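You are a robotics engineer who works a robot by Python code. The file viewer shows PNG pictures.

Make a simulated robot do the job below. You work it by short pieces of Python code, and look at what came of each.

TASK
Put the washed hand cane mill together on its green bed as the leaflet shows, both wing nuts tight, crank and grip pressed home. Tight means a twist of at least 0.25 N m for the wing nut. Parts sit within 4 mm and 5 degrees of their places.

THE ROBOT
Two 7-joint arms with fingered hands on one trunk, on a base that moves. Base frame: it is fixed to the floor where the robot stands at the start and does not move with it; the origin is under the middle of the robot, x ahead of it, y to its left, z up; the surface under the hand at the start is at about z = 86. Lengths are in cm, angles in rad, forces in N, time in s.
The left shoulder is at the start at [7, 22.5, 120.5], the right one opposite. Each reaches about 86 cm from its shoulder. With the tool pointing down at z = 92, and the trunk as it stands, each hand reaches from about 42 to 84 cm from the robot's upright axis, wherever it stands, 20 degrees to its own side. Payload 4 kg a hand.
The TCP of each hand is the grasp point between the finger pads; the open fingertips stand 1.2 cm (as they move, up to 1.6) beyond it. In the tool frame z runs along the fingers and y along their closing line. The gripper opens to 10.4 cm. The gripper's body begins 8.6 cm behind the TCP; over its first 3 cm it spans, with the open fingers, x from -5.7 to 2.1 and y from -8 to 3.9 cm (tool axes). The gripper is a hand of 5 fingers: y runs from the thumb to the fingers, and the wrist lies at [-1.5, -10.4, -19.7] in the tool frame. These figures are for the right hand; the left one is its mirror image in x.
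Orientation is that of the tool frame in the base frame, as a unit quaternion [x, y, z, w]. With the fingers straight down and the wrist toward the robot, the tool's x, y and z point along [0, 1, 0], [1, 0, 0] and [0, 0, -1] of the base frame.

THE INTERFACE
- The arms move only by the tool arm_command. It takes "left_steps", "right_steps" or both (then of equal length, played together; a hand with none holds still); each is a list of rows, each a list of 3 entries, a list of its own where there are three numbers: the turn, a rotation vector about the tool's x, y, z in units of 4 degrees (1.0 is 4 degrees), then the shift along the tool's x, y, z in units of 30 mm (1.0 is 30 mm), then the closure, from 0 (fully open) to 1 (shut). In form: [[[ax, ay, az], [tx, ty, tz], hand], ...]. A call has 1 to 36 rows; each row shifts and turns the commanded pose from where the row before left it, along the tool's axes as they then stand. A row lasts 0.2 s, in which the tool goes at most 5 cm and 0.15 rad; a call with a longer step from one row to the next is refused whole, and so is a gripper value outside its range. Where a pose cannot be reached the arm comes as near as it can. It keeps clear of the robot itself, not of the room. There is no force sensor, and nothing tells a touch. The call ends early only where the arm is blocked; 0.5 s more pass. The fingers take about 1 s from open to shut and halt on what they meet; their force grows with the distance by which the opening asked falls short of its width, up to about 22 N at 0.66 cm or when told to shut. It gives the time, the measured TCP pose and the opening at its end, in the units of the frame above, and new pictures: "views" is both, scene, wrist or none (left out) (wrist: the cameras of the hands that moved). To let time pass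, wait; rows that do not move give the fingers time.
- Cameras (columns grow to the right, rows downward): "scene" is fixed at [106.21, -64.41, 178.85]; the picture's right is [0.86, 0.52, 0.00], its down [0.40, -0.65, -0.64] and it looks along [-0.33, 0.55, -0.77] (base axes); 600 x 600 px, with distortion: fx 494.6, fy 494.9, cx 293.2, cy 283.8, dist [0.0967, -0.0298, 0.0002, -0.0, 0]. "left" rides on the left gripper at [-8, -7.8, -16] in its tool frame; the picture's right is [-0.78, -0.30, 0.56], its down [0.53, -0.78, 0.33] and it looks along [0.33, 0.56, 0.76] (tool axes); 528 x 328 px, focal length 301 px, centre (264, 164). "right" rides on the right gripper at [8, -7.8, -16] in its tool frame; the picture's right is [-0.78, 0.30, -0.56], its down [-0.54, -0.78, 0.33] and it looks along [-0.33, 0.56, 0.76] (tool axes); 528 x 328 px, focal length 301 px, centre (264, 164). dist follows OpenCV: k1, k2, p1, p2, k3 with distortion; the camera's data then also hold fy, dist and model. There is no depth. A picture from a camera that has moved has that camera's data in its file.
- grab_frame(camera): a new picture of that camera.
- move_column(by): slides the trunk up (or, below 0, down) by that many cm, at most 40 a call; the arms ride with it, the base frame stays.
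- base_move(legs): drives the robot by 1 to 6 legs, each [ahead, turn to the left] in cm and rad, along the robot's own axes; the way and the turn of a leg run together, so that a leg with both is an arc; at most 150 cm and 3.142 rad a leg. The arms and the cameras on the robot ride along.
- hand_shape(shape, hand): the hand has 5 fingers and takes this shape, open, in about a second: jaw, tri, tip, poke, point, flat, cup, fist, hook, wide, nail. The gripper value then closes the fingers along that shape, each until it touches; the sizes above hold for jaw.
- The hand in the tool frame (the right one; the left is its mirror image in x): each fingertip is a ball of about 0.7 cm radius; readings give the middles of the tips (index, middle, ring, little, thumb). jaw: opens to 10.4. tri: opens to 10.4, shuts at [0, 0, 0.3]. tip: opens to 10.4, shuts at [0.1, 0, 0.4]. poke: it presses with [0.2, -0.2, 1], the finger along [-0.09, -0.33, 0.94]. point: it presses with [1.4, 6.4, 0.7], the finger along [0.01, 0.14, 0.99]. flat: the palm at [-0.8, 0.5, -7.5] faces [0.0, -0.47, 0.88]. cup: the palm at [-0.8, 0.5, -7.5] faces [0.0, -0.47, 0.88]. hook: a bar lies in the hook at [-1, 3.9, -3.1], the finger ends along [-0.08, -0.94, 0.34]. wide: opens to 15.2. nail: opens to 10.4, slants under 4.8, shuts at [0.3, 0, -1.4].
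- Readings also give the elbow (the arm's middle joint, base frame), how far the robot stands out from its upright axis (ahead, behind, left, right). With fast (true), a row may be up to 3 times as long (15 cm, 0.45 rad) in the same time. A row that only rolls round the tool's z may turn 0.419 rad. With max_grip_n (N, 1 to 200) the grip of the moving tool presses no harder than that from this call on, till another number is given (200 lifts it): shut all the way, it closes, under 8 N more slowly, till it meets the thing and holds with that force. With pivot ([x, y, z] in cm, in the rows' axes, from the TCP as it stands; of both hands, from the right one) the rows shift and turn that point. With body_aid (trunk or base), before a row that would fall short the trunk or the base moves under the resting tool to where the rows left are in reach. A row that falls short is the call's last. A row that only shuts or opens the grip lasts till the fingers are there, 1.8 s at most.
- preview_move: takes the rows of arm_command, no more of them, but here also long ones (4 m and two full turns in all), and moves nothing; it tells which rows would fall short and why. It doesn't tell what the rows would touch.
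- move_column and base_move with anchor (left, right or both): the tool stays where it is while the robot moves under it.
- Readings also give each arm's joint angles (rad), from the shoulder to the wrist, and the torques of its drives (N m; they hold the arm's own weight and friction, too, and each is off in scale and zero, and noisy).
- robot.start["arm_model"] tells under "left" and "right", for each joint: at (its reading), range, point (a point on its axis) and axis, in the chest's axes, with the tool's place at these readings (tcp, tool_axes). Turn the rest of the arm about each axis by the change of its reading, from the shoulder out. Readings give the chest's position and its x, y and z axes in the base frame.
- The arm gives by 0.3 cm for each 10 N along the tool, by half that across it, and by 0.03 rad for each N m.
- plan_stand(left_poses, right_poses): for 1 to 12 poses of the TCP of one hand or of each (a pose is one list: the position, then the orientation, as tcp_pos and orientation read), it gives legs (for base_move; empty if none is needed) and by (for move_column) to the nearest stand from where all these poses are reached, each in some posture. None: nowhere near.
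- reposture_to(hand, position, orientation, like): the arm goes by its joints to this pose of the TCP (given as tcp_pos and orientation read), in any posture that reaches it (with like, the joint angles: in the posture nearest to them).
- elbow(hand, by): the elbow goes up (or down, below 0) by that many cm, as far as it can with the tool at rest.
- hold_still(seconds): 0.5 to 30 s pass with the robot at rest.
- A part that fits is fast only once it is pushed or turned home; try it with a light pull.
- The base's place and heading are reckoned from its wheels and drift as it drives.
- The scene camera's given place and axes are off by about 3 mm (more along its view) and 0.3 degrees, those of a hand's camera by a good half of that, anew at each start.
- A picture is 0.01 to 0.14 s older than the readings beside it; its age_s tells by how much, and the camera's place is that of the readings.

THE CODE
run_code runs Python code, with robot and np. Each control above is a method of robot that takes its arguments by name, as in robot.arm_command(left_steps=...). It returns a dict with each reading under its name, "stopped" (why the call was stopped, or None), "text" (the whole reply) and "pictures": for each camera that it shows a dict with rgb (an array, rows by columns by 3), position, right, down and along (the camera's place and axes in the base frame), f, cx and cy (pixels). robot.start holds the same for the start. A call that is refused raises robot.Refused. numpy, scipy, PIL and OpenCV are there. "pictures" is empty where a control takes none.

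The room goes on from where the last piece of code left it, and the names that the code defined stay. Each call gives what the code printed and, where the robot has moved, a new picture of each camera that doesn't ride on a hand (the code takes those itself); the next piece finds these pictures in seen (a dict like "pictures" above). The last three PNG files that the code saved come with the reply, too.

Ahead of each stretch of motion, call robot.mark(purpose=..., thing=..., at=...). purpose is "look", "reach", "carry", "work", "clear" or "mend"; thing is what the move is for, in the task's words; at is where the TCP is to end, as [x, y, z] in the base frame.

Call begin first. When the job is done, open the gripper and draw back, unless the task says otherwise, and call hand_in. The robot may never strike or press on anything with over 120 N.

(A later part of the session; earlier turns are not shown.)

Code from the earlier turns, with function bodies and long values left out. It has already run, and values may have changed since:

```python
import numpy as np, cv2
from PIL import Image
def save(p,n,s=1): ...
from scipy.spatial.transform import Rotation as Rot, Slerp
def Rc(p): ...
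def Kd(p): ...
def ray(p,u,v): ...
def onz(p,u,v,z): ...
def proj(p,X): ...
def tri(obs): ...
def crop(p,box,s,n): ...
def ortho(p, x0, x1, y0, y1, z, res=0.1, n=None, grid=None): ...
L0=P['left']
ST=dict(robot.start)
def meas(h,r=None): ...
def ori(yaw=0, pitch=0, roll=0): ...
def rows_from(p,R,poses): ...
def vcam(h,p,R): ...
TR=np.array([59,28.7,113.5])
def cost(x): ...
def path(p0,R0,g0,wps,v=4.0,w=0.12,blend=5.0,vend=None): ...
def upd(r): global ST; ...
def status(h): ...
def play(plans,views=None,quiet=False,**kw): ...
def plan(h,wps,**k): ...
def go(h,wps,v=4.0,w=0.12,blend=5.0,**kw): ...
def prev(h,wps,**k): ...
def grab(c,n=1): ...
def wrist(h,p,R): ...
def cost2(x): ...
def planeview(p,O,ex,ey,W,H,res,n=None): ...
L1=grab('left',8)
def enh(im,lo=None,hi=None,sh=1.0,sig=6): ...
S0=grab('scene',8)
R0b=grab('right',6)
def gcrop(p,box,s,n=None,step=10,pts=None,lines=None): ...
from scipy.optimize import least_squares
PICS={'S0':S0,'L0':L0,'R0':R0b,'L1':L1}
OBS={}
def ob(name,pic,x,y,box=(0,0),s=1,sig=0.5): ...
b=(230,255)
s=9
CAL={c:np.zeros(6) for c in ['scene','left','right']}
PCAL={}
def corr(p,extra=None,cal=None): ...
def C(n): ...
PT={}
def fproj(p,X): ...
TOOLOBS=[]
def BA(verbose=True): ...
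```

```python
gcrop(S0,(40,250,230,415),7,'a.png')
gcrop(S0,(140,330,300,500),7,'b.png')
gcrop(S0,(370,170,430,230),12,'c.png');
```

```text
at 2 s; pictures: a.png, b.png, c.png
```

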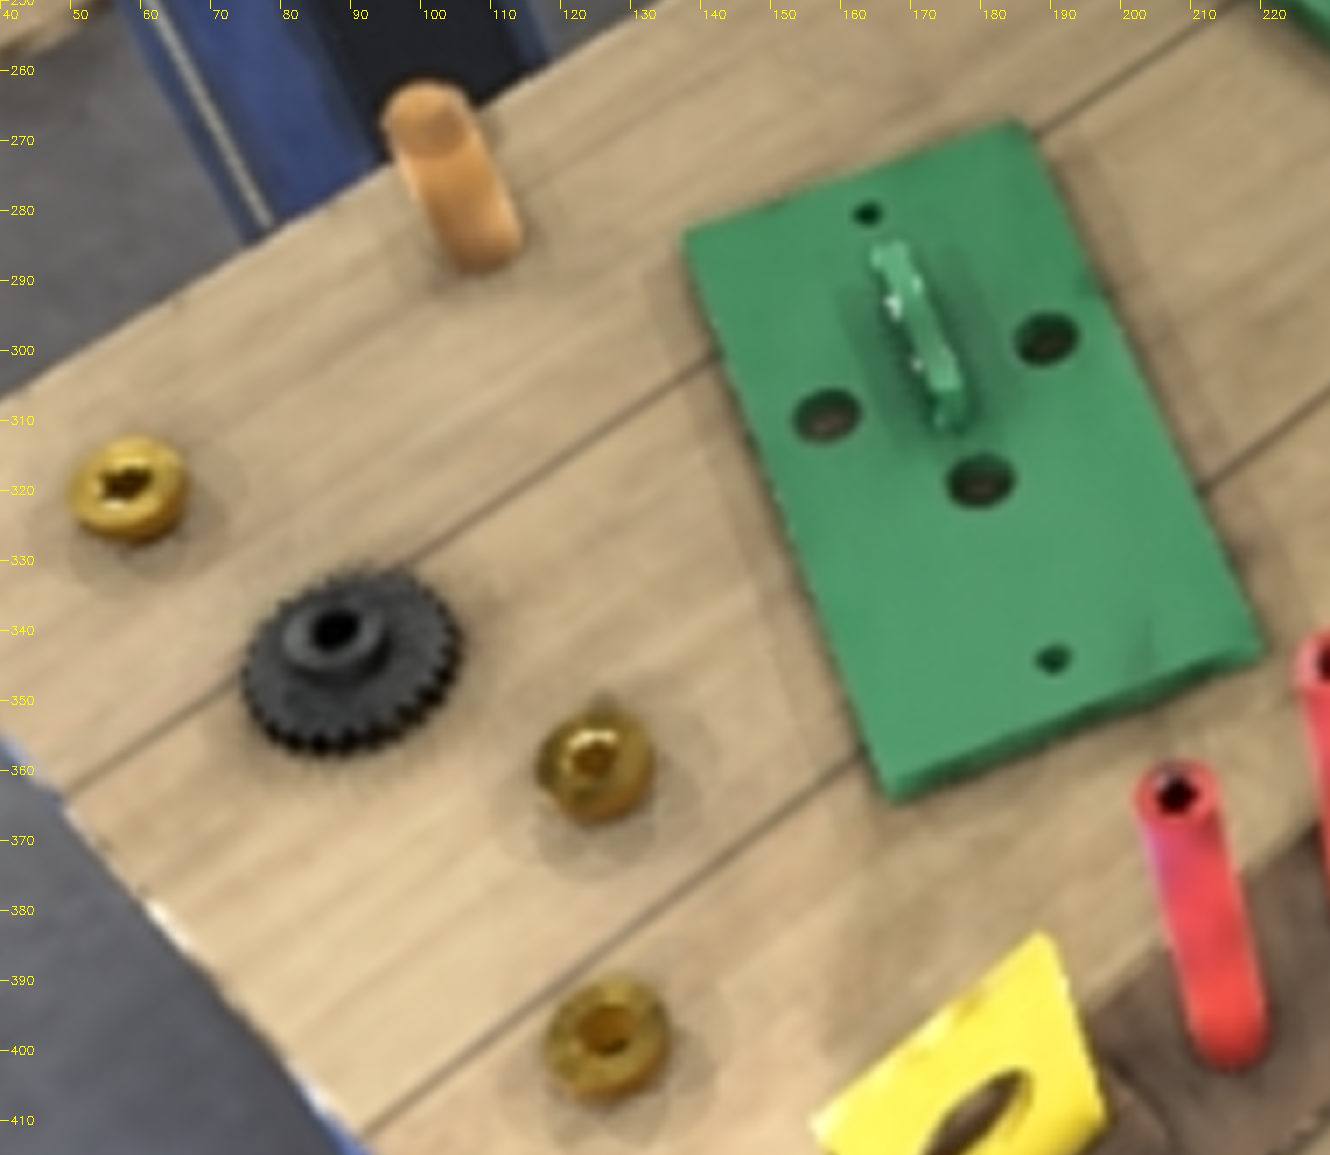

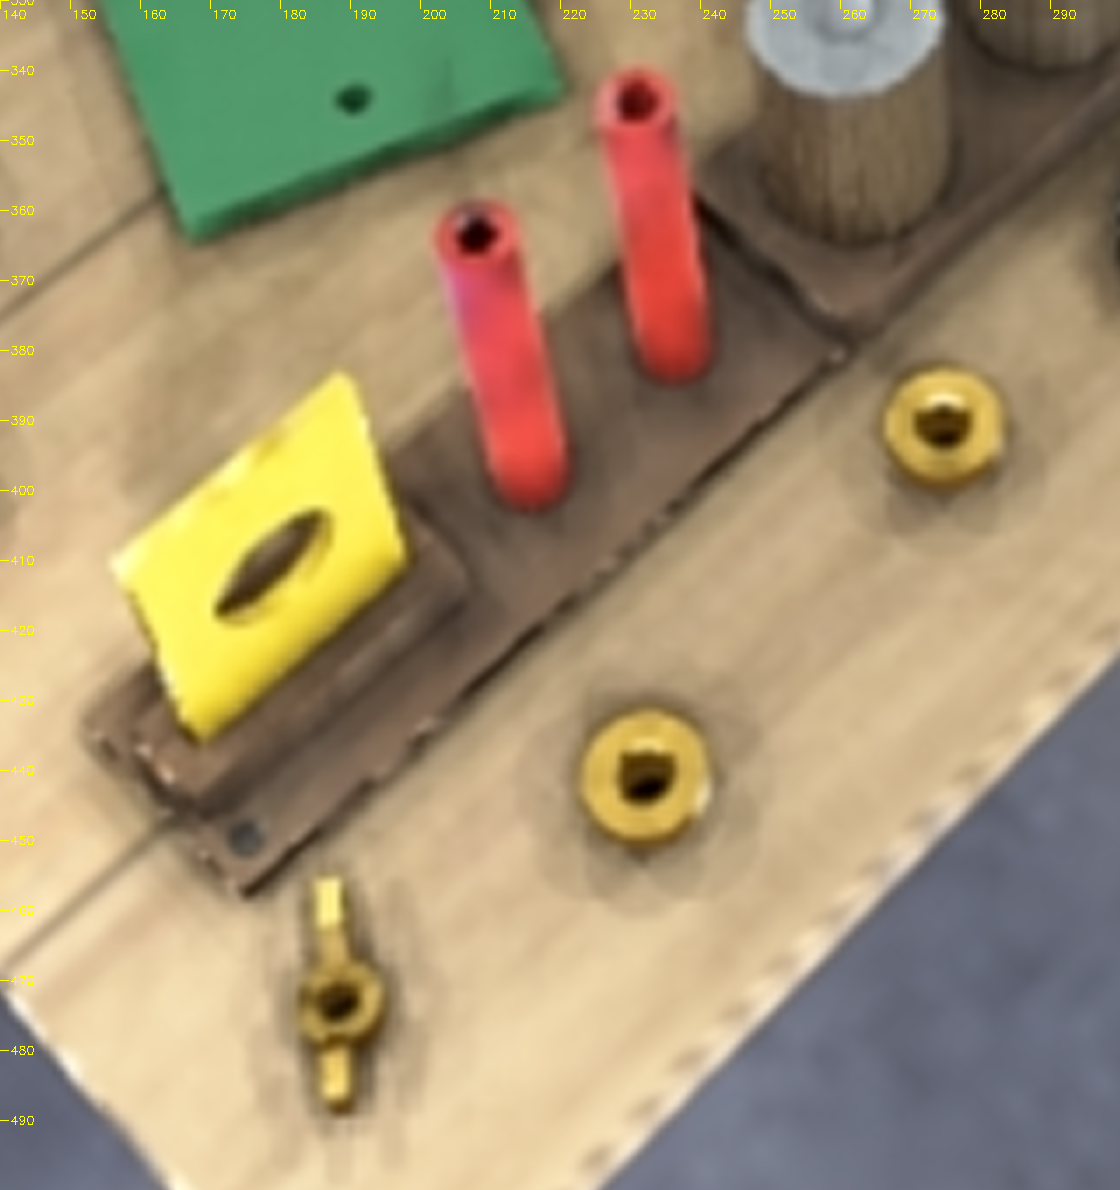

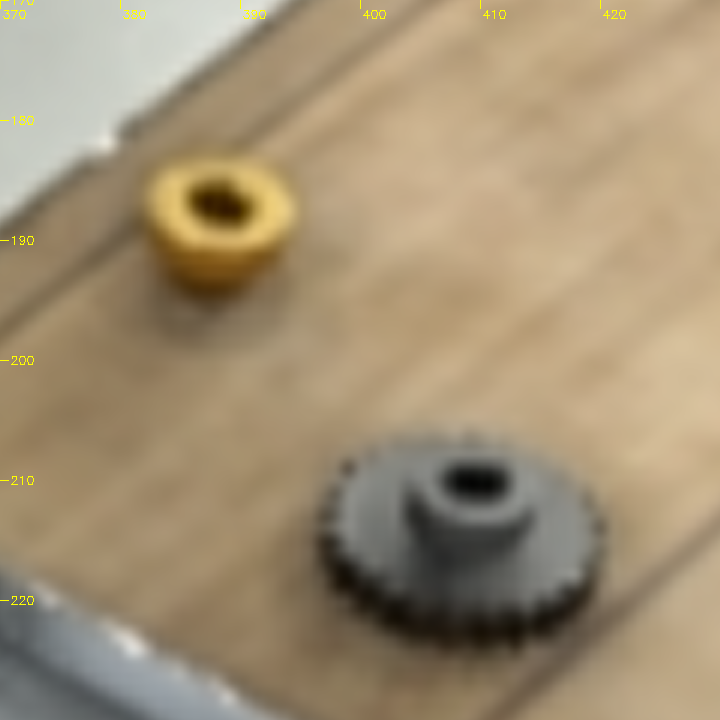

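```python
SC=C('S0')
def sp(x,y,b,s,z): return onz(SC,b[0]+x/s,b[1]+y/s,z)
A=(40,250);B=(140,330)
EST={'bush1':sp(127,484,A,7,87.9),'bush2':sp(594,760,A,7,87.9),'bush3':sp(606,1033,A,7,87.9),'bush4':sp(646,776,B,7,87.9),'bush5':sp(944,424,B,7,87.9),'bush6':sp(221,203,(370,170),12,87.9),
'gear1':sp(335,630,A,7,88.2),'gear2':sp(760,918,(230,255),9,88.2),'gear3':sp(476,481,(370,170),12,88.2),
'nut1':sp(340,1002,B,7,87),'nut2':sp(1027,628,(230,255),9,87),'grip':sp(482,236,A,7,85.7),
'sp2t':sp(476,233,B,7,99.9),'yelL':sp(343,375,B,7,96),'yelR':sp(113,562,B,7,96),
'tpN':sp(827,415,A,7,86.5),'tpF':sp(1047,338,A,7,86.5),'tpD':sp(980,481,A,7,86.5),'tpL':sp(868,213,A,7,86.5),'tpR':sp(1053,659,A,7,86.5)}
for k,v in EST.items(): print(k,v.round(2))
for n,(x0,x1,y,b,s) in {'b1':(69,188,484,A,7),'b2':(535,656,760,A,7),'b3':(543,671,1033,A,7),'b4':(580,712,776,B,7),'b5':(883,1006,424,B,7),'b6':(146,298,203,(370,170),12)}.items():
    print(n,np.linalg.norm(sp(x0,y,b,s,87.9)-sp(x1,y,b,s,87.9)).round(2))
AM=robot.start['arm_model']
def fk(h,q,full=False):
    m=AM[h]; pts=[np.array(p,float) for p in m['point']]; ax=[np.array(a,float)/np.linalg.norm(a) for a in m['axis']]
    R=np.eye(3);t=np.zeros(3);out=[]
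    for i in range(7):
        out.append(R@pts[i]+t)
        Ri=Rot.from_rotvec(ax[i]*(q[i]-m['at'][i])).as_matrix()
        t=t+R@(pts[i]-Ri@pts[i]); R=R@Ri
    p=R@np.array(m['tcp'])+t; Rt=R@np.array(m['tool_axes']).T
    return (p,Rt,out) if full else (p,Rt)
p,Rt=fk('left',ST['left_joint angles']); print(p+ST['chest position'],Rot.from_matrix(Rt).as_quat(),ST['left_tcp_pos'],ST['left_orientation'])
def ik(h,p,R,q0=None,chest=(0,0,120.56),n=1):
    m=AM[h]; lo,hi=np.array(m['range']).T; q0=np.clip(np.array(q0 if q0 is not None else m['at'],float),lo+.011,hi-.011)
    def f(q):
        a,b=fk(h,q); return np.r_[a+chest-p,20*Rot.from_matrix(b@R.as_matrix().T).as_rotvec(),0.03*(q-q0)]
    r=least_squares(f,q0,bounds=(lo+.01,hi-.01)); return r.x,np.linalg.norm(r.fun[:6])
for h in ['left','right']:
    pts=np.array(AM[h]['point']); print(np.linalg.norm(pts[5]-pts[3]),np.linalg.norm(pts[3]-pts[1]),np.linalg.norm(pts[5]-AM[h]['tcp']))
```

```text
bush1 [ 28.03 -34.99  87.9 ]
bush2 [ 47.58 -35.14  87.9 ]
bush3 [ 54.17 -41.55  87.9 ]
bush4 [ 77.26 -38.09  87.9 ]
bush5 [ 78.56 -25.32  87.9 ]
bush6 [71.88 45.23 87.9 ]
gear1 [ 37.84 -35.78  88.2 ]
gear2 [ 81.64 -14.55  88.2 ]
gear3 [80.91 38.88 88.2 ]
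nut1 [ 73.67 -46.63  87.  ]
nut2 [82.89 -3.1  87.  ]
grip [ 28.19 -20.83  85.7 ]
sp2t [ 68.86 -32.13  99.9 ]
yelL [ 66.64 -35.74  96.  ]
yelR [ 65.01 -42.79  96.  ]
tpN [ 43.92 -21.08  86.5 ]
tpF [ 48.04 -14.83  86.5 ]
tpD [ 49.92 -20.6   86.5 ]
tpL [ 39.31 -13.67  86.5 ]
tpR [ 56.27 -24.77  86.5 ]
b1 3.63
b2 3.56
b3 3.56
b4 3.52
b5 3.54
b6 3.57
[ 39.11012191  47.39737919 115.93018328] [0.53974107 0.82116314 0.10867068 0.15020439] [39.24, 47.3, 115.91] [0.539, 0.822, 0.109, 0.15]
31.06366044110063 33.06510093739319 22.368077700151165
31.063467288762215 33.06655409927076 22.3775668918674
at 2 s; pictures: none, as the robot has not moved
```

```python
robot.mark(purpose='reach',thing='juice tray',at=[57.8,-13.7,117.6])
r=robot.hand_shape(shape='tri',hand='right'); upd(r); print(r['right_fingertips'],r['right_grip_width'],r['right_tcp_pos'])
S=grab('scene',4);S['cam']='scene'
p,R=meas('right')
def circ(c,r,n=40,R=None):
    a=np.linspace(0,2*np.pi,n+1); X=np.c_[r*np.cos(a),r*np.sin(a),0*a]
    return np.array(c)+(R.apply(X) if R is not None else X)
pts=[p,p+R.apply([8,-7.8,-16]),wrist('right',p,R),ST['right_elbow'],[7,-22.5,120.5],[0,0,120.5],[0,0,86],[0,0,60]]+[p+R.apply(t) for t in ST['right_fingertips']]
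gcrop(corr(S),(0,0,280,300),4,'a.png',pts=np.array(pts),step=20)
Rr=grab('right',3);Rr['cam']='right'
gcrop(corr(Rr),(0,0,528,328),2.5,'b.png',pts=np.array([p]+[p+R.apply(t) for t in ST['right_fingertips']]),step=20)
print(onz(SC,130,467,0),onz(SC,235,597,0),onz(SC,437,358,0))
```

```text
[[0.94, 5.89, 0.3], [-0.91, 5.83, 0.35], [-2.44, -0.8, -5.08], [-3.72, -0.92, -5.46], [-0.08, -5.89, 0.2]] 10.21 [57.79, -13.66, 117.57]
[ 23.65514411 -38.46701895   0.        ] [ 77.89882655 -50.6848585    0.        ] [101.22204402  60.14969452   0.        ]
at 3 s; pictures: scene, a.png, b.png
```

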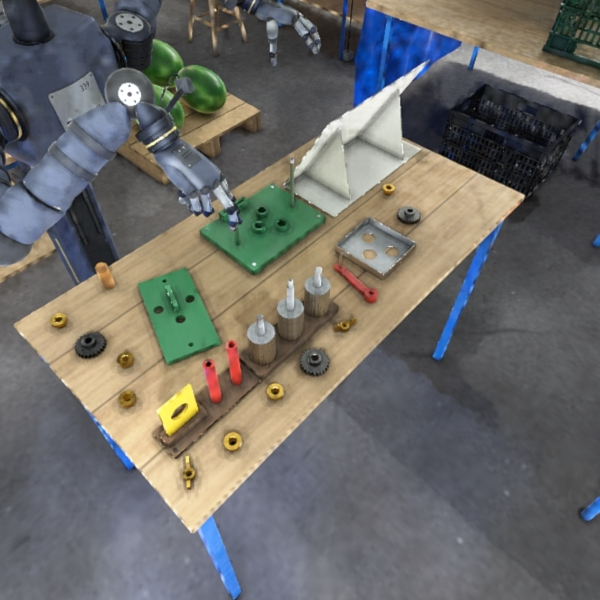

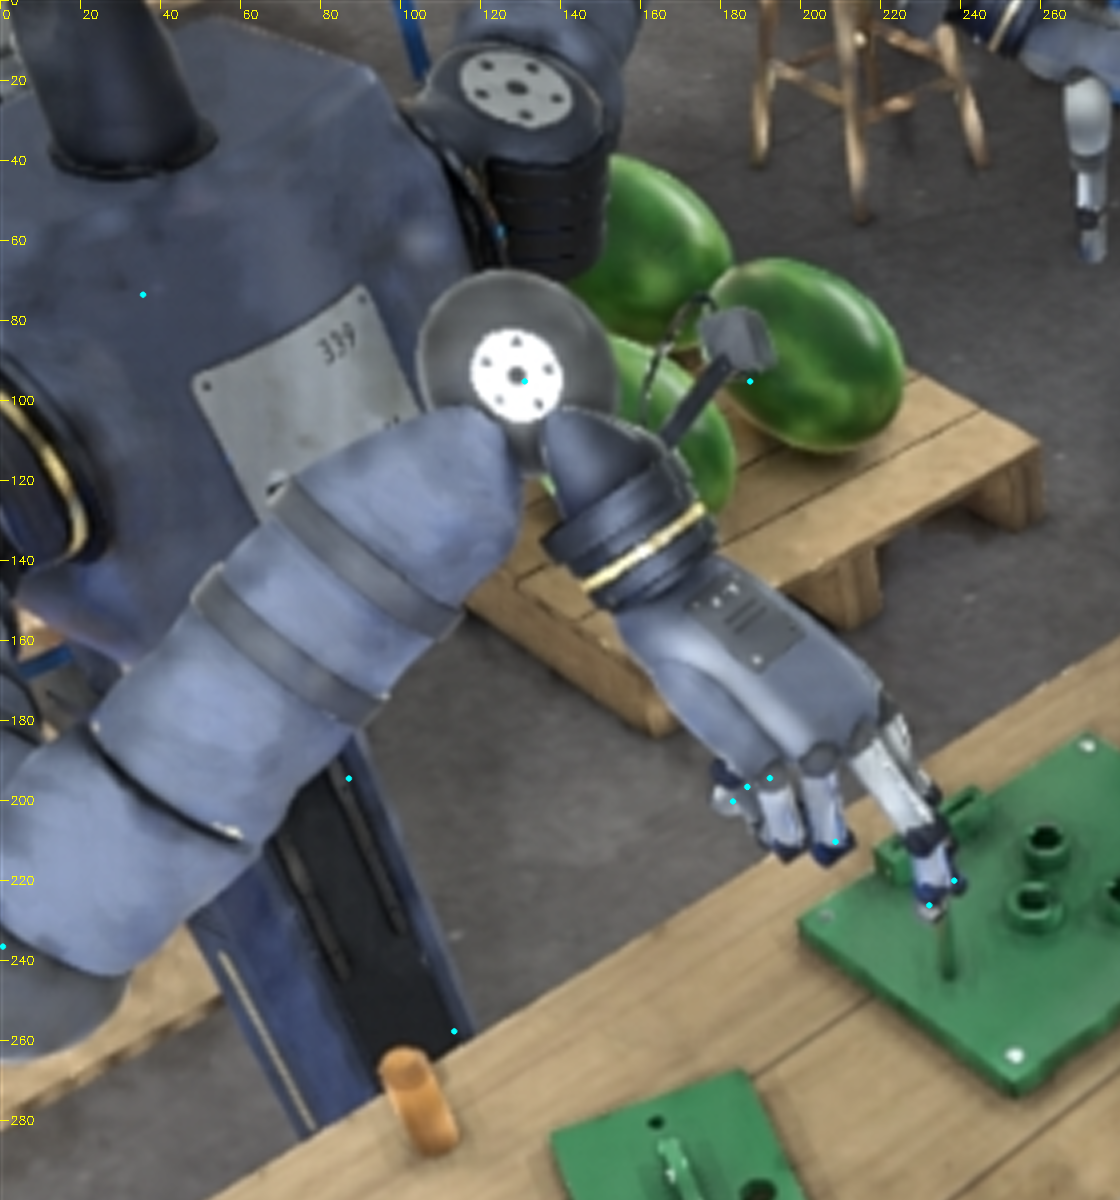

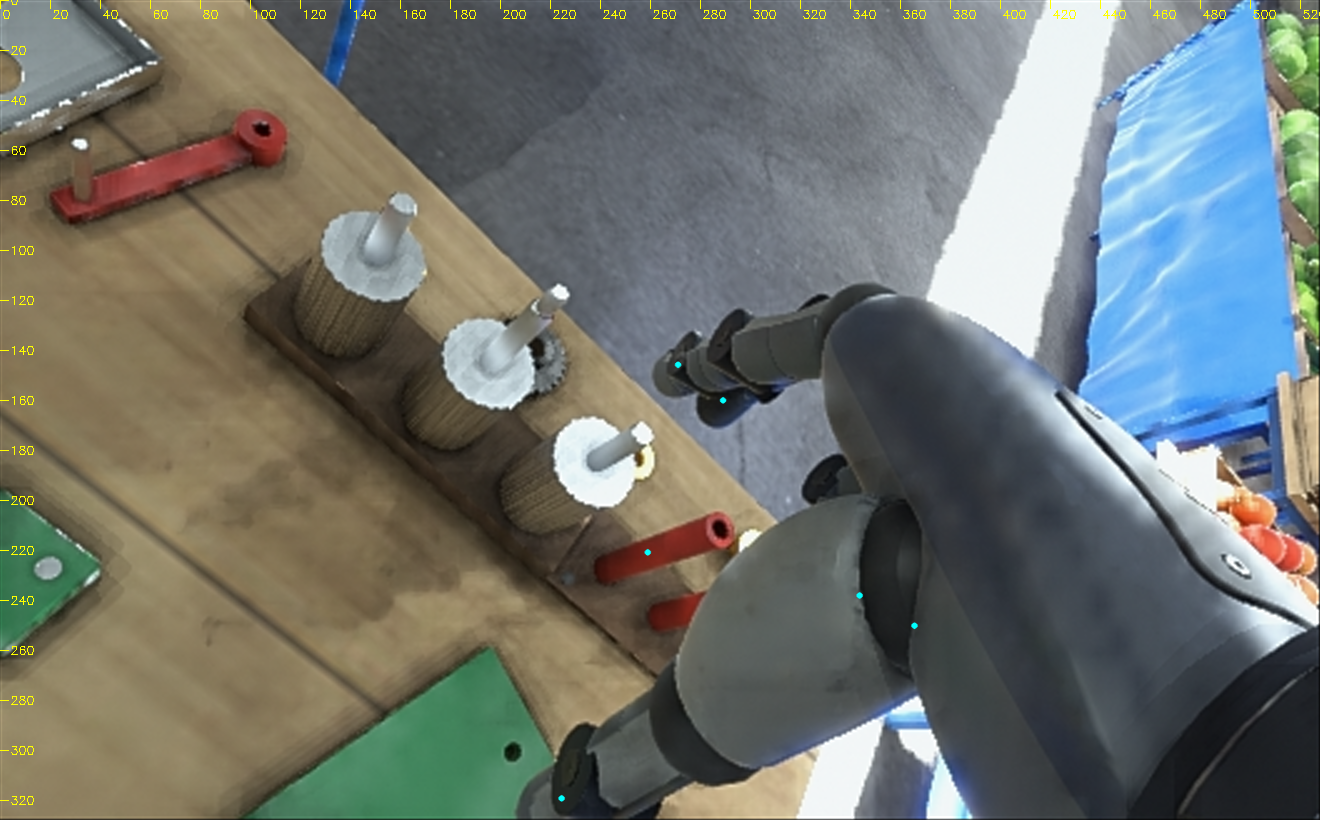

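```python
TY=-12.2
un=np.array([np.cos(np.radians(TY)),np.sin(np.radians(TY)),0]); vn=np.array([-un[1],un[0],0]); Z=np.array([0,0,1.])
def uv(p): return np.array([p@un,p@vn,p[2]])
def W(u,v,z): return u*un+v*vn+z*Z
# leaflet
ob('lfTR','L0',540,410,(0,0),2,1.5)
print('leaf TR ray',[ (onz(C('L0'),270,205,z).round(1),proj(SC,onz(C('L0'),270,205,z)).round(0)) for z in (112,113,114)])
def seg(a,b,d=0.7):
    a=np.array(a,float);b=np.array(b,float);n=max(2,int(np.linalg.norm(b-a)/d)+1); return np.linspace(a,b,n)
ENV={}
BRl=onz(SC,284.5,185.5,86); print('BR',uv(BRl),'TR',uv(TR),'back',uv(onz(SC,334,216,86)),'gus',uv(onz(SC,350,199,86)),uv(onz(SC,403,159.5,86)))
ENV['leaf']=np.concatenate([seg(W(36.3,v,86),W(51.8,v,113.8),1.0) for v in np.arange(40.6,83,1.0)]+[seg(W(55,v,86),W(u,v,86+(u-36.3)*27.8/15.5),1.0) for v in (49.5,75) for u in (40,43,46,48)])
ENV['rodL']=seg([52.33,24.5,87.5],[52.33,24.5,103.1]); ENV['rodR']=seg([47.8,4.95,87.5],[47.8,4.95,103.1])
def cyl(c,r,z0,z1): return np.concatenate([circ([c[0],c[1],z],r,max(6,int(r*7))) for z in np.linspace(z0,z1,max(2,int((z1-z0)/0.8)+1))]+[[[c[0],c[1],z1]]])
for n in 'ADB': ENV['rol'+n]=np.concatenate([cyl(PT['rol'+n],2.8,87,95.85),cyl(PT['rol'+n],0.6,95.85,PT['rol'+n+'t'][2])])
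ENV['sp1']=cyl(PT['sp1t'],0.9,86.5,99.9);ENV['sp2']=cyl(EST['sp2t'],0.9,86.5,99.9)
ENV['yel']=np.concatenate([seg([*EST['yelL'][:2],z],[*EST['yelR'][:2],z]) for z in np.arange(88,96.5,1)])
ENV['grip']=cyl(EST['grip'],1.3,86,92)
ENV['crankpin']=cyl(PT['crank_pin'],0.4,86,91.6)
def handcaps(h,p,R,op=3.0):
    y=op/2+0.7
    L=[('wrist',(-1.5,-10.4,-19.7),(-1.5,-10.4,-19.7),4.8),('flange',(-1.5,-8.6,-17.3),(-1.5,-6.2,-14.1),3.7),
       ('palm',(0.2,-4.4,-11.6),(0.4,1.8,-6.8),1.9),('palm',(-3.4,-4.4,-11.6),(-3.8,1.3,-7.2),2.0),
       ('thumb',(0.3,-3.8,-9),(0,-2.2-y*0.5,-5.0),1.8),('thumb',(0,-2.2-y*0.5,-5.0),(0,-y,0.25),0.8),
       ('fing',(0.9,2.8,-6),(0.9,y+1.2,-2.5),0.9),('fing',(0.9,y+1.2,-2.5),(0.9,y,0.3),0.75),('fing',(-1.1,2.8,-6),(-0.9,y+1.2,-2.5),0.9),('fing',(-0.9,y+1.2,-2.5),(-0.9,y,0.3),0.75),
       ('curl',(-3,2.5,-6),(-2.8,2,-2.8),0.9),('curl',(-4.7,2,-6.5),(-4.4,1.5,-3.5),0.9),
       ('cam',(8.5,-8.6,-17.1),(8.5,-8.6,-17.1),2.2),('stalk',(8.5,-8.6,-17.1),(1.5,-6.5,-14.5),0.7)]
    m=np.array([1 if h=='right' else -1,1,1])
    return [(n,p+R.apply(np.array(a)*m),p+R.apply(np.array(b)*m),r) for n,a,b,r in L]
def segd(X,a,b):
    d=b-a;L=d@d
    t=np.clip((X-a)@d/L,0,1) if L>1e-9 else np.zeros(len(X))
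    return np.linalg.norm(X-a-t[:,None]*d,axis=1).min()
def clear(h,p,R,op=3.0,elbow=None,skip=(),lim=3.0):
    caps=handcaps(h,np.array(p,float),R,op)
    if elbow is not None: caps.append(('fore',wrist(h,p,R),np.array(elbow),4.8))
    out=[]
    for k,X in ENV.items():
        if k in skip: continue
        d,n=min((segd(X,a,b)-r,n) for n,a,b,r in caps)
        if d<lim: out.append((k,n,round(float(d),1)))
    return out
def tobase(p,R,b):
    Q=Rot.from_euler('z',-b[2]); return Q.apply(np.array(p)-[b[0],b[1],0]),Q*R
def armat(h,p,R,b,zc=120.56,q0=None):
    pl,Rl=tobase(p,R,b); q,err=ik(h,pl,Rl,q0=q0 if q0 is not None else ([1.0,0.5,-0.7,1.4,-1.9,1.0,-2.0] if h=='right' else [1.0,0.6,-0.6,1.4,1.0,-1.2,0.7]),chest=(0,0,zc))
    _,_,o=fk(h,q,True); el=Rot.from_euler('z',b[2]).apply(o[3]+[0,0,zc])+[b[0],b[1],0]
    sh=Rot.from_euler('z',b[2]).apply([7,22.5 if h=='left' else -22.5,zc])+[b[0],b[1],0]
    return q,err,el,np.linalg.norm(wrist(h,p,R)-sh)
bedC=(PT['rodL']+[47.8,4.95,103.1])/2
KEY={'trayfar':((85.65,21.8,87),ori(-10.4,-10)),'trayplace':((57.3,13.2,88.7),ori(-12.2,-10)),'bush6':((71.9,45.2,87.8),ori(80)),'gear3':((80.9,38.9,88),ori(60)),'gear2':((81.6,-14.5,88),ori(0)),
'bush5':((78.6,-25.3,87.8),ori(-20)),'bush4':((77.3,-38.1,87.8),ori(-30)),'bossD':((49.7,12.2,90),ori(0)),'bossD2':((49.7,12.2,104),ori(10)),'gear1':((37.8,-35.8,88),ori(-60)),'yel':((65.8,-39.3,95),ori(-12)),'slot':((39.5,14.2,97),ori(-12)),'rodR':((47.8,4.95,116),ori(10)),'rodL':((52.3,24.5,116),ori(30))}
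for th,d in [(25,12),(35,12),(35,16),(45,12),(45,16)]:
    b=(d*np.cos(np.radians(th)),d*np.sin(np.radians(th)),np.radians(th)); print('--- heading',th,'drive',d,'u of axis',round(np.array([b[0],b[1],0])@un,1))
    for k,(p,R) in KEY.items():
        q,err,el,dist=armat('right',p,R,b); print('  ',k,'d=%.0f err=%.1f'%(dist,err),q.round(1),clear('right',p,R,elbow=el,skip=['yel']))
```

```text
leaf TR ray [(array([ 59.6,  29.5, 112. ]), array([[329., 125.]])), (array([ 59.,  29., 113.]), array([[326., 122.]])), (array([ 58.5,  28.5, 114. ]), array([[323., 118.]]))]
BR [37.11533786 41.3791857  86.        ] TR [ 51.6025161   40.51999916 113.5       ] back [56.03144641 41.34389826 86.        ] gus [54.7576567  49.83249764 86.        ] [55.01147762 74.93561583 86.        ]
--- heading 25 drive 12 u of axis 9.6
   trayfar d=63 err=0.0 [ 1.3  0.1 -1.2  0.5 -2.4  1.2 -2.1] []
   trayplace d=36 err=0.0 [ 0.9  0.6 -1.2  2.1 -2.5  2.  -1.3] [('rodL', 'cam', 2.4), ('rodR', 'fore', 1.4)]
   bush6 d=66 err=5.0 [ 1.5 -0.1 -2.   0.8 -1.6  0.5 -3. ] [('leaf', 'cam', 1.6)]
   gear3 d=66 err=3.4 [ 1.4 -0.  -1.9  0.6 -1.6  0.6 -3. ] []
   gear2 d=46 err=0.0 [ 0.7  1.2 -0.9  1.6 -2.4  1.  -2.2] [('rolD', 'stalk', -0.3), ('rolB', 'flange', 0.6)]
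   bush5 d=45 err=0.0 [ 0.6  1.5 -1.   1.7 -2.4  1.  -1.8] [('rolD', 'cam', 0.7), ('rolB', 'flange', 1.1), ('sp1', 'flange', -0.8)]
   bush4 d=48 err=0.0 [ 0.7  1.6 -1.1  1.6 -2.2  0.8 -1.8] [('sp2', 'flange', 0.6)]
   bossD d=28 err=0.0 [ 1.2  0.5 -1.7  2.4 -2.5  2.  -1. ] [('rodR', 'palm', 1.7)]
   bossD2 d=25 err=0.0 [ 1.6  0.6 -1.4  2.5 -2.   2.  -1.1] []
   gear1 d=20 err=3.2 [ 1.2  2.6 -2.2  2.5 -2.9  0.9 -1.2] []
   yel d=39 err=0.0 [-0.2  2.4 -1.   2.  -1.  -0.3 -2.7] []
   slot d=28 err=0.0 [ 1.7  0.  -1.8  2.4 -1.8  2.  -0.2] []
   rodR d=23 err=0.4 [ 1.9  0.8 -1.2  2.5 -1.5  2.  -1.2] []
   rodL d=38 err=0.0 [ 1.6  0.3 -1.1  2.  -2.   2.  -1.7] []
--- heading 35 drive 12 u of axis 8.2
   trayfar d=59 err=0.0 [ 1.2  0.5 -1.1  0.9 -2.4  1.4 -2. ] []
   trayplace d=32 err=0.0 [ 0.8  0.8 -1.   2.2 -2.5  2.  -1.3] [('rodL', 'cam', 2.4), ('rodR', 'fore', 1.9)]
   bush6 d=62 err=3.2 [ 1.5  0.2 -2.   1.  -1.6  0.5 -3. ] [('leaf', 'cam', 1.6)]
   gear3 d=62 err=1.4 [ 1.5  0.3 -1.8  0.8 -1.6  0.6 -3. ] []
   gear2 d=45 err=0.0 [ 0.7  1.6 -1.1  1.7 -2.2  0.8 -2. ] [('rolD', 'stalk', -0.3), ('rolB', 'flange', 0.6)]
   bush5 d=45 err=0.0 [ 0.7  1.8 -1.3  1.7 -2.3  0.7 -1.7] [('rolD', 'cam', 0.7), ('rolB', 'flange', 1.1), ('sp1', 'flange', -0.8)]
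   bush4 d=49 err=0.0 [ 0.7  1.9 -1.5  1.5 -2.1  0.5 -1.8] [('sp2', 'flange', 0.6)]
   bossD d=24 err=0.1 [ 1.2  0.8 -1.7  2.5 -2.5  2.  -0.9] [('rodR', 'palm', 1.7)]
   bossD2 d=20 err=2.5 [ 1.6  0.8 -1.4  2.5 -1.9  2.  -1.1] []
   gear1 d=24 err=2.7 [ 0.9  2.6 -2.2  2.5 -2.9  0.9 -0.9] []
   yel d=41 err=0.0 [ 0.3  2.3 -1.5  1.9 -1.3 -0.1 -2.6] []
   slot d=23 err=0.8 [ 1.7  0.2 -1.8  2.5 -1.7  2.  -0. ] []
   rodR d=20 err=2.8 [ 2.1  1.1 -1.3  2.5 -1.3  2.  -1.3] []
   rodL d=34 err=0.0 [ 1.6  0.6 -1.1  2.2 -1.9  2.  -1.7] []
--- heading 35 drive 16 u of axis 10.9
   trayfar d=55 err=0.0 [ 1.1  0.6 -1.1  1.2 -2.5  1.5 -1.9] []
   trayplace d=28 err=0.0 [ 0.7  0.9 -1.1  2.4 -2.5  2.  -1.2] [('rodL', 'cam', 2.4), ('rodR', 'fore', 2.3)]
   bush6 d=58 err=1.6 [ 1.5  0.3 -2.   1.1 -1.6  0.5 -3. ] [('leaf', 'cam', 1.6)]
   gear3 d=58 err=0.0 [ 1.3  0.4 -1.4  1.  -1.9  0.8 -3. ] []
   gear2 d=43 err=0.0 [ 0.7  1.7 -1.2  1.8 -2.3  0.7 -1.9] [('rolD', 'stalk', -0.3), ('rolB', 'flange', 0.6)]
   bush5 d=43 err=0.0 [ 0.8  1.9 -1.4  1.8 -2.3  0.7 -1.6] [('rolD', 'cam', 0.7), ('rolB', 'flange', 1.1), ('sp1', 'flange', -0.8)]
   bush4 d=48 err=0.0 [ 0.8  1.9 -1.6  1.6 -2.2  0.5 -1.7] [('sp2', 'flange', 0.6)]
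   bossD d=21 err=2.5 [ 1.4  0.6 -1.9  2.5 -2.4  2.  -0.6] [('rodR', 'palm', 1.7)]
   bossD2 d=17 err=5.0 [ 1.7  0.7 -1.5  2.5 -1.7  2.  -1. ] []
   gear1 d=26 err=4.1 [ 0.9  2.6 -2.2  2.4 -2.9  0.8 -0.8] []
   yel d=41 err=0.0 [ 0.5  2.3 -1.7  1.9 -2.  -0.  -2. ] []
   slot d=21 err=2.2 [ 1.7  0.  -1.8  2.5 -1.5  2.   0.2] []
   rodR d=18 err=4.6 [ 2.3  1.  -1.3  2.5 -1.1  2.  -1.3] []
   rodL d=30 err=0.0 [ 1.7  0.6 -1.1  2.3 -1.8  2.  -1.5] []
--- heading 45 drive 12 u of axis 6.5
   trayfar d=56 err=0.0 [ 1.   0.8 -1.   1.1 -2.4  1.4 -1.9] []
   trayplace d=28 err=0.0 [ 0.6  1.2 -0.9  2.4 -2.4  1.8 -1.1] [('rodL', 'cam', 2.4)]
   bush6 d=58 err=2.2 [ 1.6  0.6 -2.   1.2 -1.6  0.5 -3. ] [('leaf', 'cam', 1.6)]
   gear3 d=59 err=0.4 [ 1.5  0.7 -1.8  1.  -1.6  0.6 -3. ] []
   gear2 d=46 err=0.0 [ 0.7  1.8 -1.4  1.7 -2.2  0.5 -1.9] [('rolD', 'stalk', -0.3), ('rolB', 'flange', 0.6)]
   bush5 d=46 err=0.0 [ 0.8  2.  -1.6  1.7 -2.2  0.5 -1.7] [('rolD', 'cam', 0.7), ('rolB', 'flange', 1.1), ('sp1', 'flange', -0.8)]
   bush4 d=51 err=0.0 [-0.2  2.  -1.3  1.4 -1.1 -0.1 -2.2] [('sp2', 'flange', 0.6)]
   bossD d=20 err=3.3 [ 1.1  1.  -1.6  2.5 -2.5  2.  -0.9] [('rodR', 'palm', 1.7)]
   bossD2 d=16 err=5.5 [ 1.6  1.1 -1.4  2.5 -1.8  2.  -1.2] []
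   gear1 d=28 err=4.0 [ 0.8  2.6 -2.3  2.3 -2.9  0.7 -0.7] []
   yel d=45 err=0.0 [ 0.5  2.3 -1.9  1.7 -2.1 -0.2 -1.9] []
   slot d=18 err=4.1 [ 1.7  0.3 -1.9  2.5 -1.5  2.   0.1] []
   rodR d=18 err=4.4 [-0.2  1.8  1.2  2.5 -1.2  2.  -1.5] []
   rodL d=29 err=0.0 [ 1.7  0.9 -1.1  2.3 -1.8  2.  -1.6] []
--- heading 45 drive 16 u of axis 8.7
   trayfar d=53 err=0.0 [ 0.9  0.9 -1.   1.3 -2.4  1.4 -1.8] []
   trayplace d=25 err=0.0 [ 0.6  1.3 -1.   2.5 -2.4  1.8 -1.1] [('rodL', 'cam', 2.4)]
   bush6 d=54 err=0.8 [ 1.6  0.6 -2.   1.3 -1.6  0.5 -3. ] [('leaf', 'cam', 1.6)]
   gear3 d=55 err=0.0 [ 1.1  0.7 -1.1  1.2 -2.1  0.9 -3. ] []
   gear2 d=44 err=0.0 [ 0.8  1.9 -1.5  1.7 -2.2  0.4 -1.9] [('rolD', 'stalk', -0.3), ('rolB', 'flange', 0.6)]
   bush5 d=45 err=0.0 [ 0.9  2.  -1.7  1.7 -2.3  0.5 -1.7] [('rolD', 'cam', 0.7), ('rolB', 'flange', 1.1), ('sp1', 'flange', -0.8)]
   bush4 d=51 err=0.0 [ 0.1  2.  -1.6  1.4 -1.2 -0.1 -2.2] [('sp2', 'flange', 0.6)]
   bossD d=17 err=5.8 [ 1.3  0.9 -1.9  2.5 -2.3  2.  -0.6] [('rodR', 'palm', 1.7)]
   bossD2 d=12 err=8.1 [ 1.7  1.1 -1.5  2.5 -1.6  2.  -1.2] []
   gear1 d=31 err=5.1 [ 0.8  2.6 -2.4  2.2 -2.9  0.6 -0.7] []
   yel d=46 err=0.0 [ 0.6  2.4 -2.   1.7 -2.1 -0.3 -1.9] []
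   slot d=15 err=5.7 [ 2.2 -0.2 -2.2  2.5 -1.2  1.3  0.1] []
   rodR d=16 err=5.9 [ 0.4  1.8  0.7  2.5 -1.   2.  -1.6] []
   rodL d=26 err=0.0 [ 1.8  0.9 -1.1  2.4 -1.7  2.  -1.5] []
at 3 s; pictures: none, as the robot has not moved
```

```python
def rod(a,t):
    K=np.array([[0,-a[2],a[1]],[a[2],0,-a[0]],[-a[1],a[0],0]]); return np.eye(3)+np.sin(t)*K+(1-np.cos(t))*K@K
AMn={h:dict(pt=np.array(AM[h]['point']),ax=np.array([np.array(a)/np.linalg.norm(a) for a in AM[h]['axis']]),at=np.array(AM[h]['at']),lo=np.array(AM[h]['range'])[:,0],hi=np.array(AM[h]['range'])[:,1],tcp=np.array(AM[h]['tcp']),T=np.array(AM[h]['tool_axes']).T) for h in AM}
def fkj(h,q):
    m=AMn[h];R=np.eye(3);t=np.zeros(3);P_=[];A_=[]
    for i in range(7):
        P_.append(R@m['pt'][i]+t);A_.append(R@m['ax'][i]);Ri=rod(m['ax'][i],q[i]-m['at'][i]);t=t+R@(m['pt'][i]-Ri@m['pt'][i]);R=R@Ri
    p=R@m['tcp']+t;P_=np.array(P_);A_=np.array(A_)
    return p,R@m['T'],np.r_[np.cross(A_,p-P_).T,20*A_.T],P_
def ik2(h,p,Rm,q,it=60):
    m=AMn[h];q=np.array(q,float)
    for k in range(it):
        a,b,J,P_=fkj(h,q); e_=np.r_[p-a,20*Rot.from_matrix(Rm@b.T).as_rotvec()]
        if np.linalg.norm(e_)<0.01: break
        dq=J.T@np.linalg.solve(J@J.T+1.0*np.eye(6),e_); dq*=min(1,0.4/np.abs(dq).max()); q=q+dq
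    return q,np.linalg.norm(e_),P_
def sweep(h,p,R,b,zc,q0=None):
    """all postures (self-motion) of one wrist branch: list of (margin,q,elbow)"""
    pl,Rl=tobase(p,R,b); pl=pl-[0,0,zc]; Rm=Rl.as_matrix(); m=AMn[h]
    q,err,P_=ik2(h,pl,Rm,q0 if q0 is not None else ([0.8,0.7,-0.9,1.6,-2.2,1.2,-2.0] if h=='right' else [0.8,0.7,-0.9,1.6,1.0,-1.2,0.7]),150)
    if err>0.1: return []
    out=[]
    for sgn in (1,-1):
        qq=q.copy();nprev=None
        for k in range(22):
            _,_,J,P_=fkj(h,qq); n=np.linalg.svd(J)[2][-1]
            if nprev is None: n=n*np.sign(n[2])*sgn
            elif n@nprev<0: n=-n
            nprev=n
            el=Rot.from_euler('z',b[2]).apply(P_[3]+[0,0,zc])+[b[0],b[1],0]
            out.append((float(np.min(np.minimum(qq-m['lo'],m['hi']-qq))),qq.copy(),el))
            qq,err,_=ik2(h,pl,Rm,qq+0.12*n,10)
    return out
KEY={'trayfar':((85.65,21.8,87),ori(-10.4,-12)),'trayplace':((57.3,13.2,88.7),ori(-12.2,-12)),'trayhi':((60,13,97),ori(-12.2,-12)),'bush6':((71.9,45.2,87.8),ori(85)),'gear3':((80.9,38.9,88),ori(55)),'gear2':((81.6,-14.5,88),ori(-60)),
'bush5':((78.6,-25.3,87.8),ori(-60)),'bossD':((49.7,12.2,90),ori(-12)),'bossN':((47,17.6,90),ori(-12)),'bossD2':((49.7,12.2,108),ori(-12)),'rolD':((73.4,-11,110),ori(-12))}
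for th,d,dz in [(30,16,8),(30,16,12),(40,16,8),(40,16,12),(40,16,16),(50,16,14),(40,20,18)]:
    b=(d*np.cos(np.radians(th)),d*np.sin(np.radians(th)),np.radians(th)); s=''
    for k,(p,R) in KEY.items():
        o=sweep('right',p,R,b,120.56+dz); s+=' %s:%s'%(k,'X' if not o else '%.2f'%max(x[0] for x in o))
    print(th,d,dz,'u=%.1f'%(np.array([b[0],b[1],0])@un),s)
```

```text
30 16 8 u=11.9  trayfar:0.78 trayplace:0.37 trayhi:0.30 bush6:-0.77 gear3:-0.00 gear2:0.61 bush5:0.53 bossD:0.19 bossN:0.30 bossD2:-0.04 rolD:0.28
30 16 12 u=11.9  trayfar:0.67 trayplace:0.44 trayhi:0.35 bush6:X gear3:-0.24 gear2:0.59 bush5:0.52 bossD:0.26 bossN:0.29 bossD2:-0.03 rolD:0.29
40 16 8 u=9.8  trayfar:0.77 trayplace:0.24 trayhi:0.16 bush6:-0.50 gear3:0.31 gear2:0.60 bush5:0.67 bossD:0.06 bossN:0.16 bossD2:-0.22 rolD:0.28
40 16 12 u=9.8  trayfar:0.76 trayplace:0.33 trayhi:0.22 bush6:-0.63 gear3:0.21 gear2:0.59 bush5:0.54 bossD:0.16 bossN:0.24 bossD2:-0.20 rolD:0.29
40 16 16 u=9.8  trayfar:0.77 trayplace:0.30 trayhi:0.29 bush6:-0.81 gear3:0.02 gear2:0.59 bush5:0.53 bossD:0.20 bossN:0.25 bossD2:-0.15 rolD:0.31
50 16 14 u=7.5  trayfar:0.79 trayplace:0.20 trayhi:0.17 bush6:-0.59 gear3:0.36 gear2:0.65 bush5:0.68 bossD:0.09 bossN:0.20 bossD2:-0.32 rolD:0.29
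40 20 18 u=12.3  trayfar:0.70 trayplace:0.19 trayhi:0.23 bush6:-0.58 gear3:0.51 gear2:0.53 bush5:0.46 bossD:0.12 bossN:0.19 bossD2:-0.21 rolD:0.25
at 3 s; pictures: none, as the robot has not moved
```

```python
QB=[0.8,0.7,-0.9,1.6,0.95,-1.2,1.0]
KEY={'trayfar':((85.65,21.8,87),ori(-10.4,-12)),'trayplace':((57.3,13.2,88.7),ori(-12.2,-12)),'bush6':((71.9,45.2,87.8),ori(85)),'bush6up':((72.5,43,93),ori(85)),'gear3':((80.9,38.9,88),ori(55)),'gear2':((81.6,-14.5,88),ori(-12)),
'bush2':((47.6,-35.1,87.8),ori(-50)),'bush3':((54.2,-41.6,87.8),ori(-50)),'bossD':((49.7,12.2,90),ori(-12)),'bossN':((47,17.6,90),ori(-12)),'bossDhi':((49.7,12.2,108),ori(-12)),'bossDhi2':((49.7,12.2,108),ori(-50)),'bossDhi3':((49.7,12.2,108),ori(50)),'rolD':((73.4,-11,108),ori(-12))}
for th,d,dz in [(30,16,6),(35,16,10),(35,18,14),(40,16,12),(35,14,6)]:
    b=(d*np.cos(np.radians(th)),d*np.sin(np.radians(th)),np.radians(th)); s=''
    for k,(p,R) in KEY.items():
        o=sweep('right',p,R,b,120.56+dz,QB); s+=' %s:%s'%(k,'X' if not o else '%.2f'%max(x[0] for x in o))
    print(th,d,dz,'u=%.1f'%(np.array([b[0],b[1],0])@un),s)
th,d,dz=35,16,10;b=(d*np.cos(np.radians(th)),d*np.sin(np.radians(th)),np.radians(th))
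for yaw in (70,80,90,100):
  for roll in (0,10):
    R=ori(yaw)*Rot.from_euler('y',roll,degrees=True); p=(71.9,45.2,87.8)
    o=sweep('right',p,R,b,120.56+dz,QB)
    if o:
        m,q,el=max(o,key=lambda x:x[0]); print(yaw,roll,uv(wrist('right',p,R)).round(1),round(m,2),q.round(1),clear('right',p,R,op=5.5,elbow=el,lim=6))
    else: print(yaw,roll,'X')
print(onz(SC,165,182,0),onz(SC,260,130,0),onz(SC,118,152,0))
```

```text
30 16 6 u=11.9  trayfar:0.82 trayplace:0.33 bush6:0.43 bush6up:0.58 gear3:0.58 gear2:0.78 bush2:0.18 bush3:0.44 bossD:0.15 bossN:0.19 bossDhi:-0.04 bossDhi2:-0.33 bossDhi3:-0.21 rolD:0.28
35 16 10 u=10.9  trayfar:0.90 trayplace:0.34 bush6:0.59 bush6up:0.74 gear3:0.73 gear2:0.86 bush2:0.11 bush3:0.25 bossD:0.17 bossN:0.28 bossDhi:-0.13 bossDhi2:-0.36 bossDhi3:-0.28 rolD:0.28
35 18 14 u=12.2  trayfar:0.92 trayplace:0.39 bush6:0.60 bush6up:0.76 gear3:0.73 gear2:0.90 bush2:-0.14 bush3:0.03 bossD:0.24 bossN:0.35 bossDhi:-0.15 bossDhi2:-0.40 bossDhi3:-0.29 rolD:0.25
40 16 12 u=9.8  trayfar:0.96 trayplace:0.33 bush6:0.76 bush6up:0.90 gear3:0.83 gear2:0.92 bush2:-0.06 bush3:0.10 bossD:0.16 bossN:0.26 bossDhi:-0.20 bossDhi2:-0.37 bossDhi3:-0.31 rolD:0.29
35 14 6 u=9.5  trayfar:0.86 trayplace:0.32 bush6:0.56 bush6up:0.71 gear3:0.68 gear2:0.83 bush2:0.23 bush3:0.42 bossD:0.12 bossN:0.19 bossDhi:-0.08 bossDhi2:-0.27 bossDhi3:-0.22 rolD:0.33
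70 0 [ 60.8  48.9 107.5] 0.63 [ 1.2  0.2 -1.6  0.9  1.3 -0.6  0.1] [('leaf', 'cam', 1.2)]
70 10 [ 64.2  48.4 106.9] 0.61 [ 1.2  0.2 -1.6  0.7  1.7 -0.6 -0.2] [('leaf', 'cam', 3.7)]
80 0 [ 62.6  49.  107.5] 0.61 [ 1.2  0.2 -1.6  0.8  1.5 -0.6 -0.3] [('leaf', 'cam', 1.6)]
80 10 [ 66.   49.2 106.9] 0.47 [ 1.1  0.1 -1.   0.5  1.4 -0.9 -0.6] [('leaf', 'fore', 4.7)]
90 0 [ 64.4  49.5 107.5] 0.56 [ 1.2  0.2 -1.6  0.6  1.8 -0.7 -0.7] [('leaf', 'cam', 3.1)]
90 10 X
100 0 [ 66.   50.3 107.5] 0.33 [ 1.1  0.  -1.   0.4  1.5 -0.9 -1.1] [('leaf', 'fore', 3.2)]
100 10 X
[-70.44575688  90.09050337   0.        ] [-53.23232964 160.50346344   0.        ] [-111.59076864   96.93852399    0.        ]
at 3 s; pictures: none, as the robot has not moved
```

```python
def best(h,p,R,b,dz,q0=QB):
    o=sweep(h,p,R,b,120.56+dz,q0)
    return max(o,key=lambda x:x[0]) if o else None
def mg(*a,**k):
    o=best(*a,**k); return 'X' if o is None else '%.2f'%o[0]
for th,d,hd in [(30,14,30),(35,14,35),(30,14,0),(30,14,-12),(0,0,0)]:
    b=(d*np.cos(np.radians(th)),d*np.sin(np.radians(th)),np.radians(hd))
    for dz in (10,24):
        s=''
        for nm,p in [('D106',(49.7,12.2,106)),('N106',(47,17.6,106)),('rodR116',(47.8,5,116)),('rodL116',(52.3,24.5,116))]:
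            s+=' | '+nm+' '+' '.join(mg('right',p,ori(y),b,dz) for y in (-40,-12,20,50,80))
        print(th,d,hd,dz,s)
for th,d in [(30,14),(35,14),(33,15)]:
    b=(d*np.cos(np.radians(th)),d*np.sin(np.radians(th)),np.radians(th))
    print(th,d,[mg('right',(71.9,45.2,87.8),ori(85),b,dz) for dz in (0,4,8,12)],[mg('right',(80.9,38.9,88),ori(55),b,dz) for dz in (0,4,8,12)])
```

```text
30 14 30 10  | D106 -0.10 0.03 -0.12 -0.13 -0.02 | N106 -0.15 0.17 -0.00 -0.06 0.01 | rodR116 -1.26 -0.21 -0.32 -0.29 -0.15 | rodL116 0.25 0.46 0.29 0.23 0.31
30 14 30 24  | D106 0.12 0.24 0.12 0.11 0.20 | N106 0.06 0.22 0.21 0.16 0.22 | rodR116 -0.17 -0.16 -0.27 -0.24 -0.11 | rodL116 0.10 0.37 0.32 0.26 0.34
35 14 35 10  | D106 -0.14 -0.06 -0.20 -0.20 -0.07 | N106 -0.20 0.08 -0.09 -0.14 -0.06 | rodR116 -1.33 -0.29 -0.39 -0.34 -0.18 | rodL116 0.18 0.37 0.20 0.15 0.23
35 14 35 24  | D106 0.14 0.16 0.06 0.06 0.15 | N106 0.08 0.23 0.14 0.10 0.16 | rodR116 -0.20 -0.23 -0.32 -0.28 -0.14 | rodL116 0.05 0.33 0.23 0.18 0.26
30 14 0 10  | D106 0.26 0.37 0.27 0.28 0.40 | N106 0.11 0.23 0.36 0.33 0.44 | rodR116 0.33 0.16 0.06 0.09 0.24 | rodL116 -0.00 0.13 0.31 0.45 0.51
30 14 0 24  | D106 0.24 0.36 0.45 0.46 0.57 | N106 0.11 0.23 0.47 0.51 0.60 | rodR116 0.17 0.19 0.09 0.12 0.27 | rodL116 -0.01 0.13 0.32 0.46 0.51
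30 14 -12 10  | D106 0.11 0.25 0.42 0.44 0.58 | N106 -0.05 0.09 0.28 0.43 0.49 | rodR116 0.32 0.30 0.21 0.26 0.41 | rodL116 -0.23 -0.07 0.10 0.23 0.26
30 14 -12 24  | D106 0.13 0.29 0.52 0.61 0.64 | N106 0.00 0.16 0.37 0.48 0.50 | rodR116 0.26 0.33 0.24 0.29 0.44 | rodL116 -0.22 -0.06 0.11 0.23 0.26
0 0 0 10  | D106 0.16 0.33 0.50 0.61 0.62 | N106 0.00 0.16 0.34 0.46 0.48 | rodR116 0.34 0.50 0.56 0.60 0.77 | rodL116 -0.48 -0.09 0.11 0.22 0.21
0 0 0 24  | D106 0.15 0.32 0.49 0.58 0.58 | N106 -0.02 0.16 0.33 0.44 0.45 | rodR116 0.33 0.48 0.58 0.62 0.79 | rodL116 X -0.10 0.10 0.21 0.20
30 14 ['0.40', '0.32', 'X', 'X'] ['0.56', '0.50', '0.22', 'X']
35 14 ['0.64', '0.59', '0.52', '0.15'] ['0.77', '0.73', '0.61', '0.38']
33 15 ['0.59', '0.55', '0.48', '0.20'] ['0.73', '0.69', '0.63', '0.41']
at 3 s; pictures: none, as the robot has not moved
```

```python
def arc(b,d,t):
    if abs(t)<1e-6: dx,dy=d,0
    else: dx,dy=d/t*np.sin(t),d/t*(1-np.cos(t))
    c,s=np.cos(b[2]),np.sin(b[2]); return (b[0]+c*dx-s*dy,b[1]+s*dx+c*dy,b[2]+t)
BB=arc((0,0,0),14,np.radians(38)); print(BB)
KEY['bush6']=((71.9,45.2,87.8),ori(88))
for dz in (8,10,20,24):
    print(dz,' '.join('%s:%s'%(k,mg('right',p,R,BB,dz)) for k,(p,R) in KEY.items()))
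pw=np.array([83,18,110.]);Rw=ori(-10.4,-5)
pl,Rl=tobase(pw,Rw,BB); print(pl)
o=sweep('right',pl,Rl,(0,0,0),129.56,QB)
q0=np.array(ST['right_joint angles'])
for m,q,el in sorted(o,key=lambda x:x[1][2])[::4]:
    ps=np.array([fkj('right',q0+(q-q0)*t)[0]+[0,0,129.56] for t in np.linspace(0,1,21)])
    dev=max(segd(x[None],ps[0],ps[-1]) for x in ps)
    print(round(m,2),q.round(2),el.round(0),'dev',round(dev,1),'zmin',ps[:,2].min().round(1))
```

```text
(np.float64(12.99598047445817), np.float64(4.474874939129274), np.float64(0.6632251157578453))
8 trayfar:0.86 trayplace:0.37 bush6:0.42 bush6up:0.68 gear3:0.62 gear2:0.77 bush2:0.11 bush3:0.28 bossD:0.21 bossN:0.19 bossDhi:-0.02 bossDhi2:-0.36 bossDhi3:-0.22 rolD:0.24
10 trayfar:0.80 trayplace:0.41 bush6:0.23 bush6up:0.65 gear3:0.53 gear2:0.81 bush2:0.04 bush3:0.21 bossD:0.25 bossN:0.22 bossDhi:-0.02 bossDhi2:-0.35 bossDhi3:-0.21 rolD:0.24
20 trayfar:X trayplace:0.61 bush6:X bush6up:X gear3:X gear2:1.08 bush2:-0.08 bush3:-0.24 bossD:0.47 bossN:0.38 bossDhi:0.09 bossDhi2:-0.15 bossDhi3:-0.08 rolD:0.33
24 trayfar:X trayplace:0.66 bush6:X bush6up:X gear3:X gear2:1.23 bush2:0.08 bush3:0.03 bossD:0.52 bossN:0.44 bossDhi:0.16 bossDhi2:-0.01 bossDhi3:0.01 rolD:0.40
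[ 63.49081863 -32.44083395 110.        ]
-0.12 [ 2.23  0.48 -2.69  1.49  1.67 -0.94  1.67] [ 32. -37. 146.] dev 25.1 zmin 110.0
0.18 [ 2.09  0.64 -2.39  1.49  1.45 -1.15  1.67] [ 31. -41. 142.] dev 23.4 zmin 110.0
0.51 [ 1.9   0.75 -2.05  1.49  1.26 -1.34  1.63] [ 31. -44. 137.] dev 22.9 zmin 110.0
0.51 [ 1.68  0.8  -1.71  1.49  1.09 -1.5   1.56] [ 31. -45. 132.] dev 23.4 zmin 110.0
0.36 [ 1.46  0.8  -1.36  1.49  0.92 -1.64  1.47] [ 31. -45. 127.] dev 24.7 zmin 110.0
0.24 [ 1.24  0.74 -1.03  1.49  0.72 -1.77  1.35] [ 32. -43. 122.] dev 26.5 zmin 110.0
0.15 [ 1.11  0.66 -0.79  1.49  0.55 -1.85  1.24] [ 32. -42. 119.] dev 28.1 zmin 110.0
0.07 [ 0.98  0.51 -0.51  1.49  0.29 -1.93  1.05] [ 32. -38. 115.] dev 30.6 zmin 110.0
0.04 [ 0.9   0.33 -0.26  1.49  0.01 -1.96  0.83] [ 33. -33. 112.] dev 33.3 zmin 110.0
0.07 [ 0.87  0.14 -0.03  1.49 -0.29 -1.93  0.61] [ 33. -27. 110.] dev 36.3 zmin 110.0
0.16 [ 0.89 -0.06  0.21  1.49 -0.58 -1.84  0.41] [ 34. -21. 110.] dev 39.8 zmin 110.0
at 3 s; pictures: none, as the robot has not moved
```

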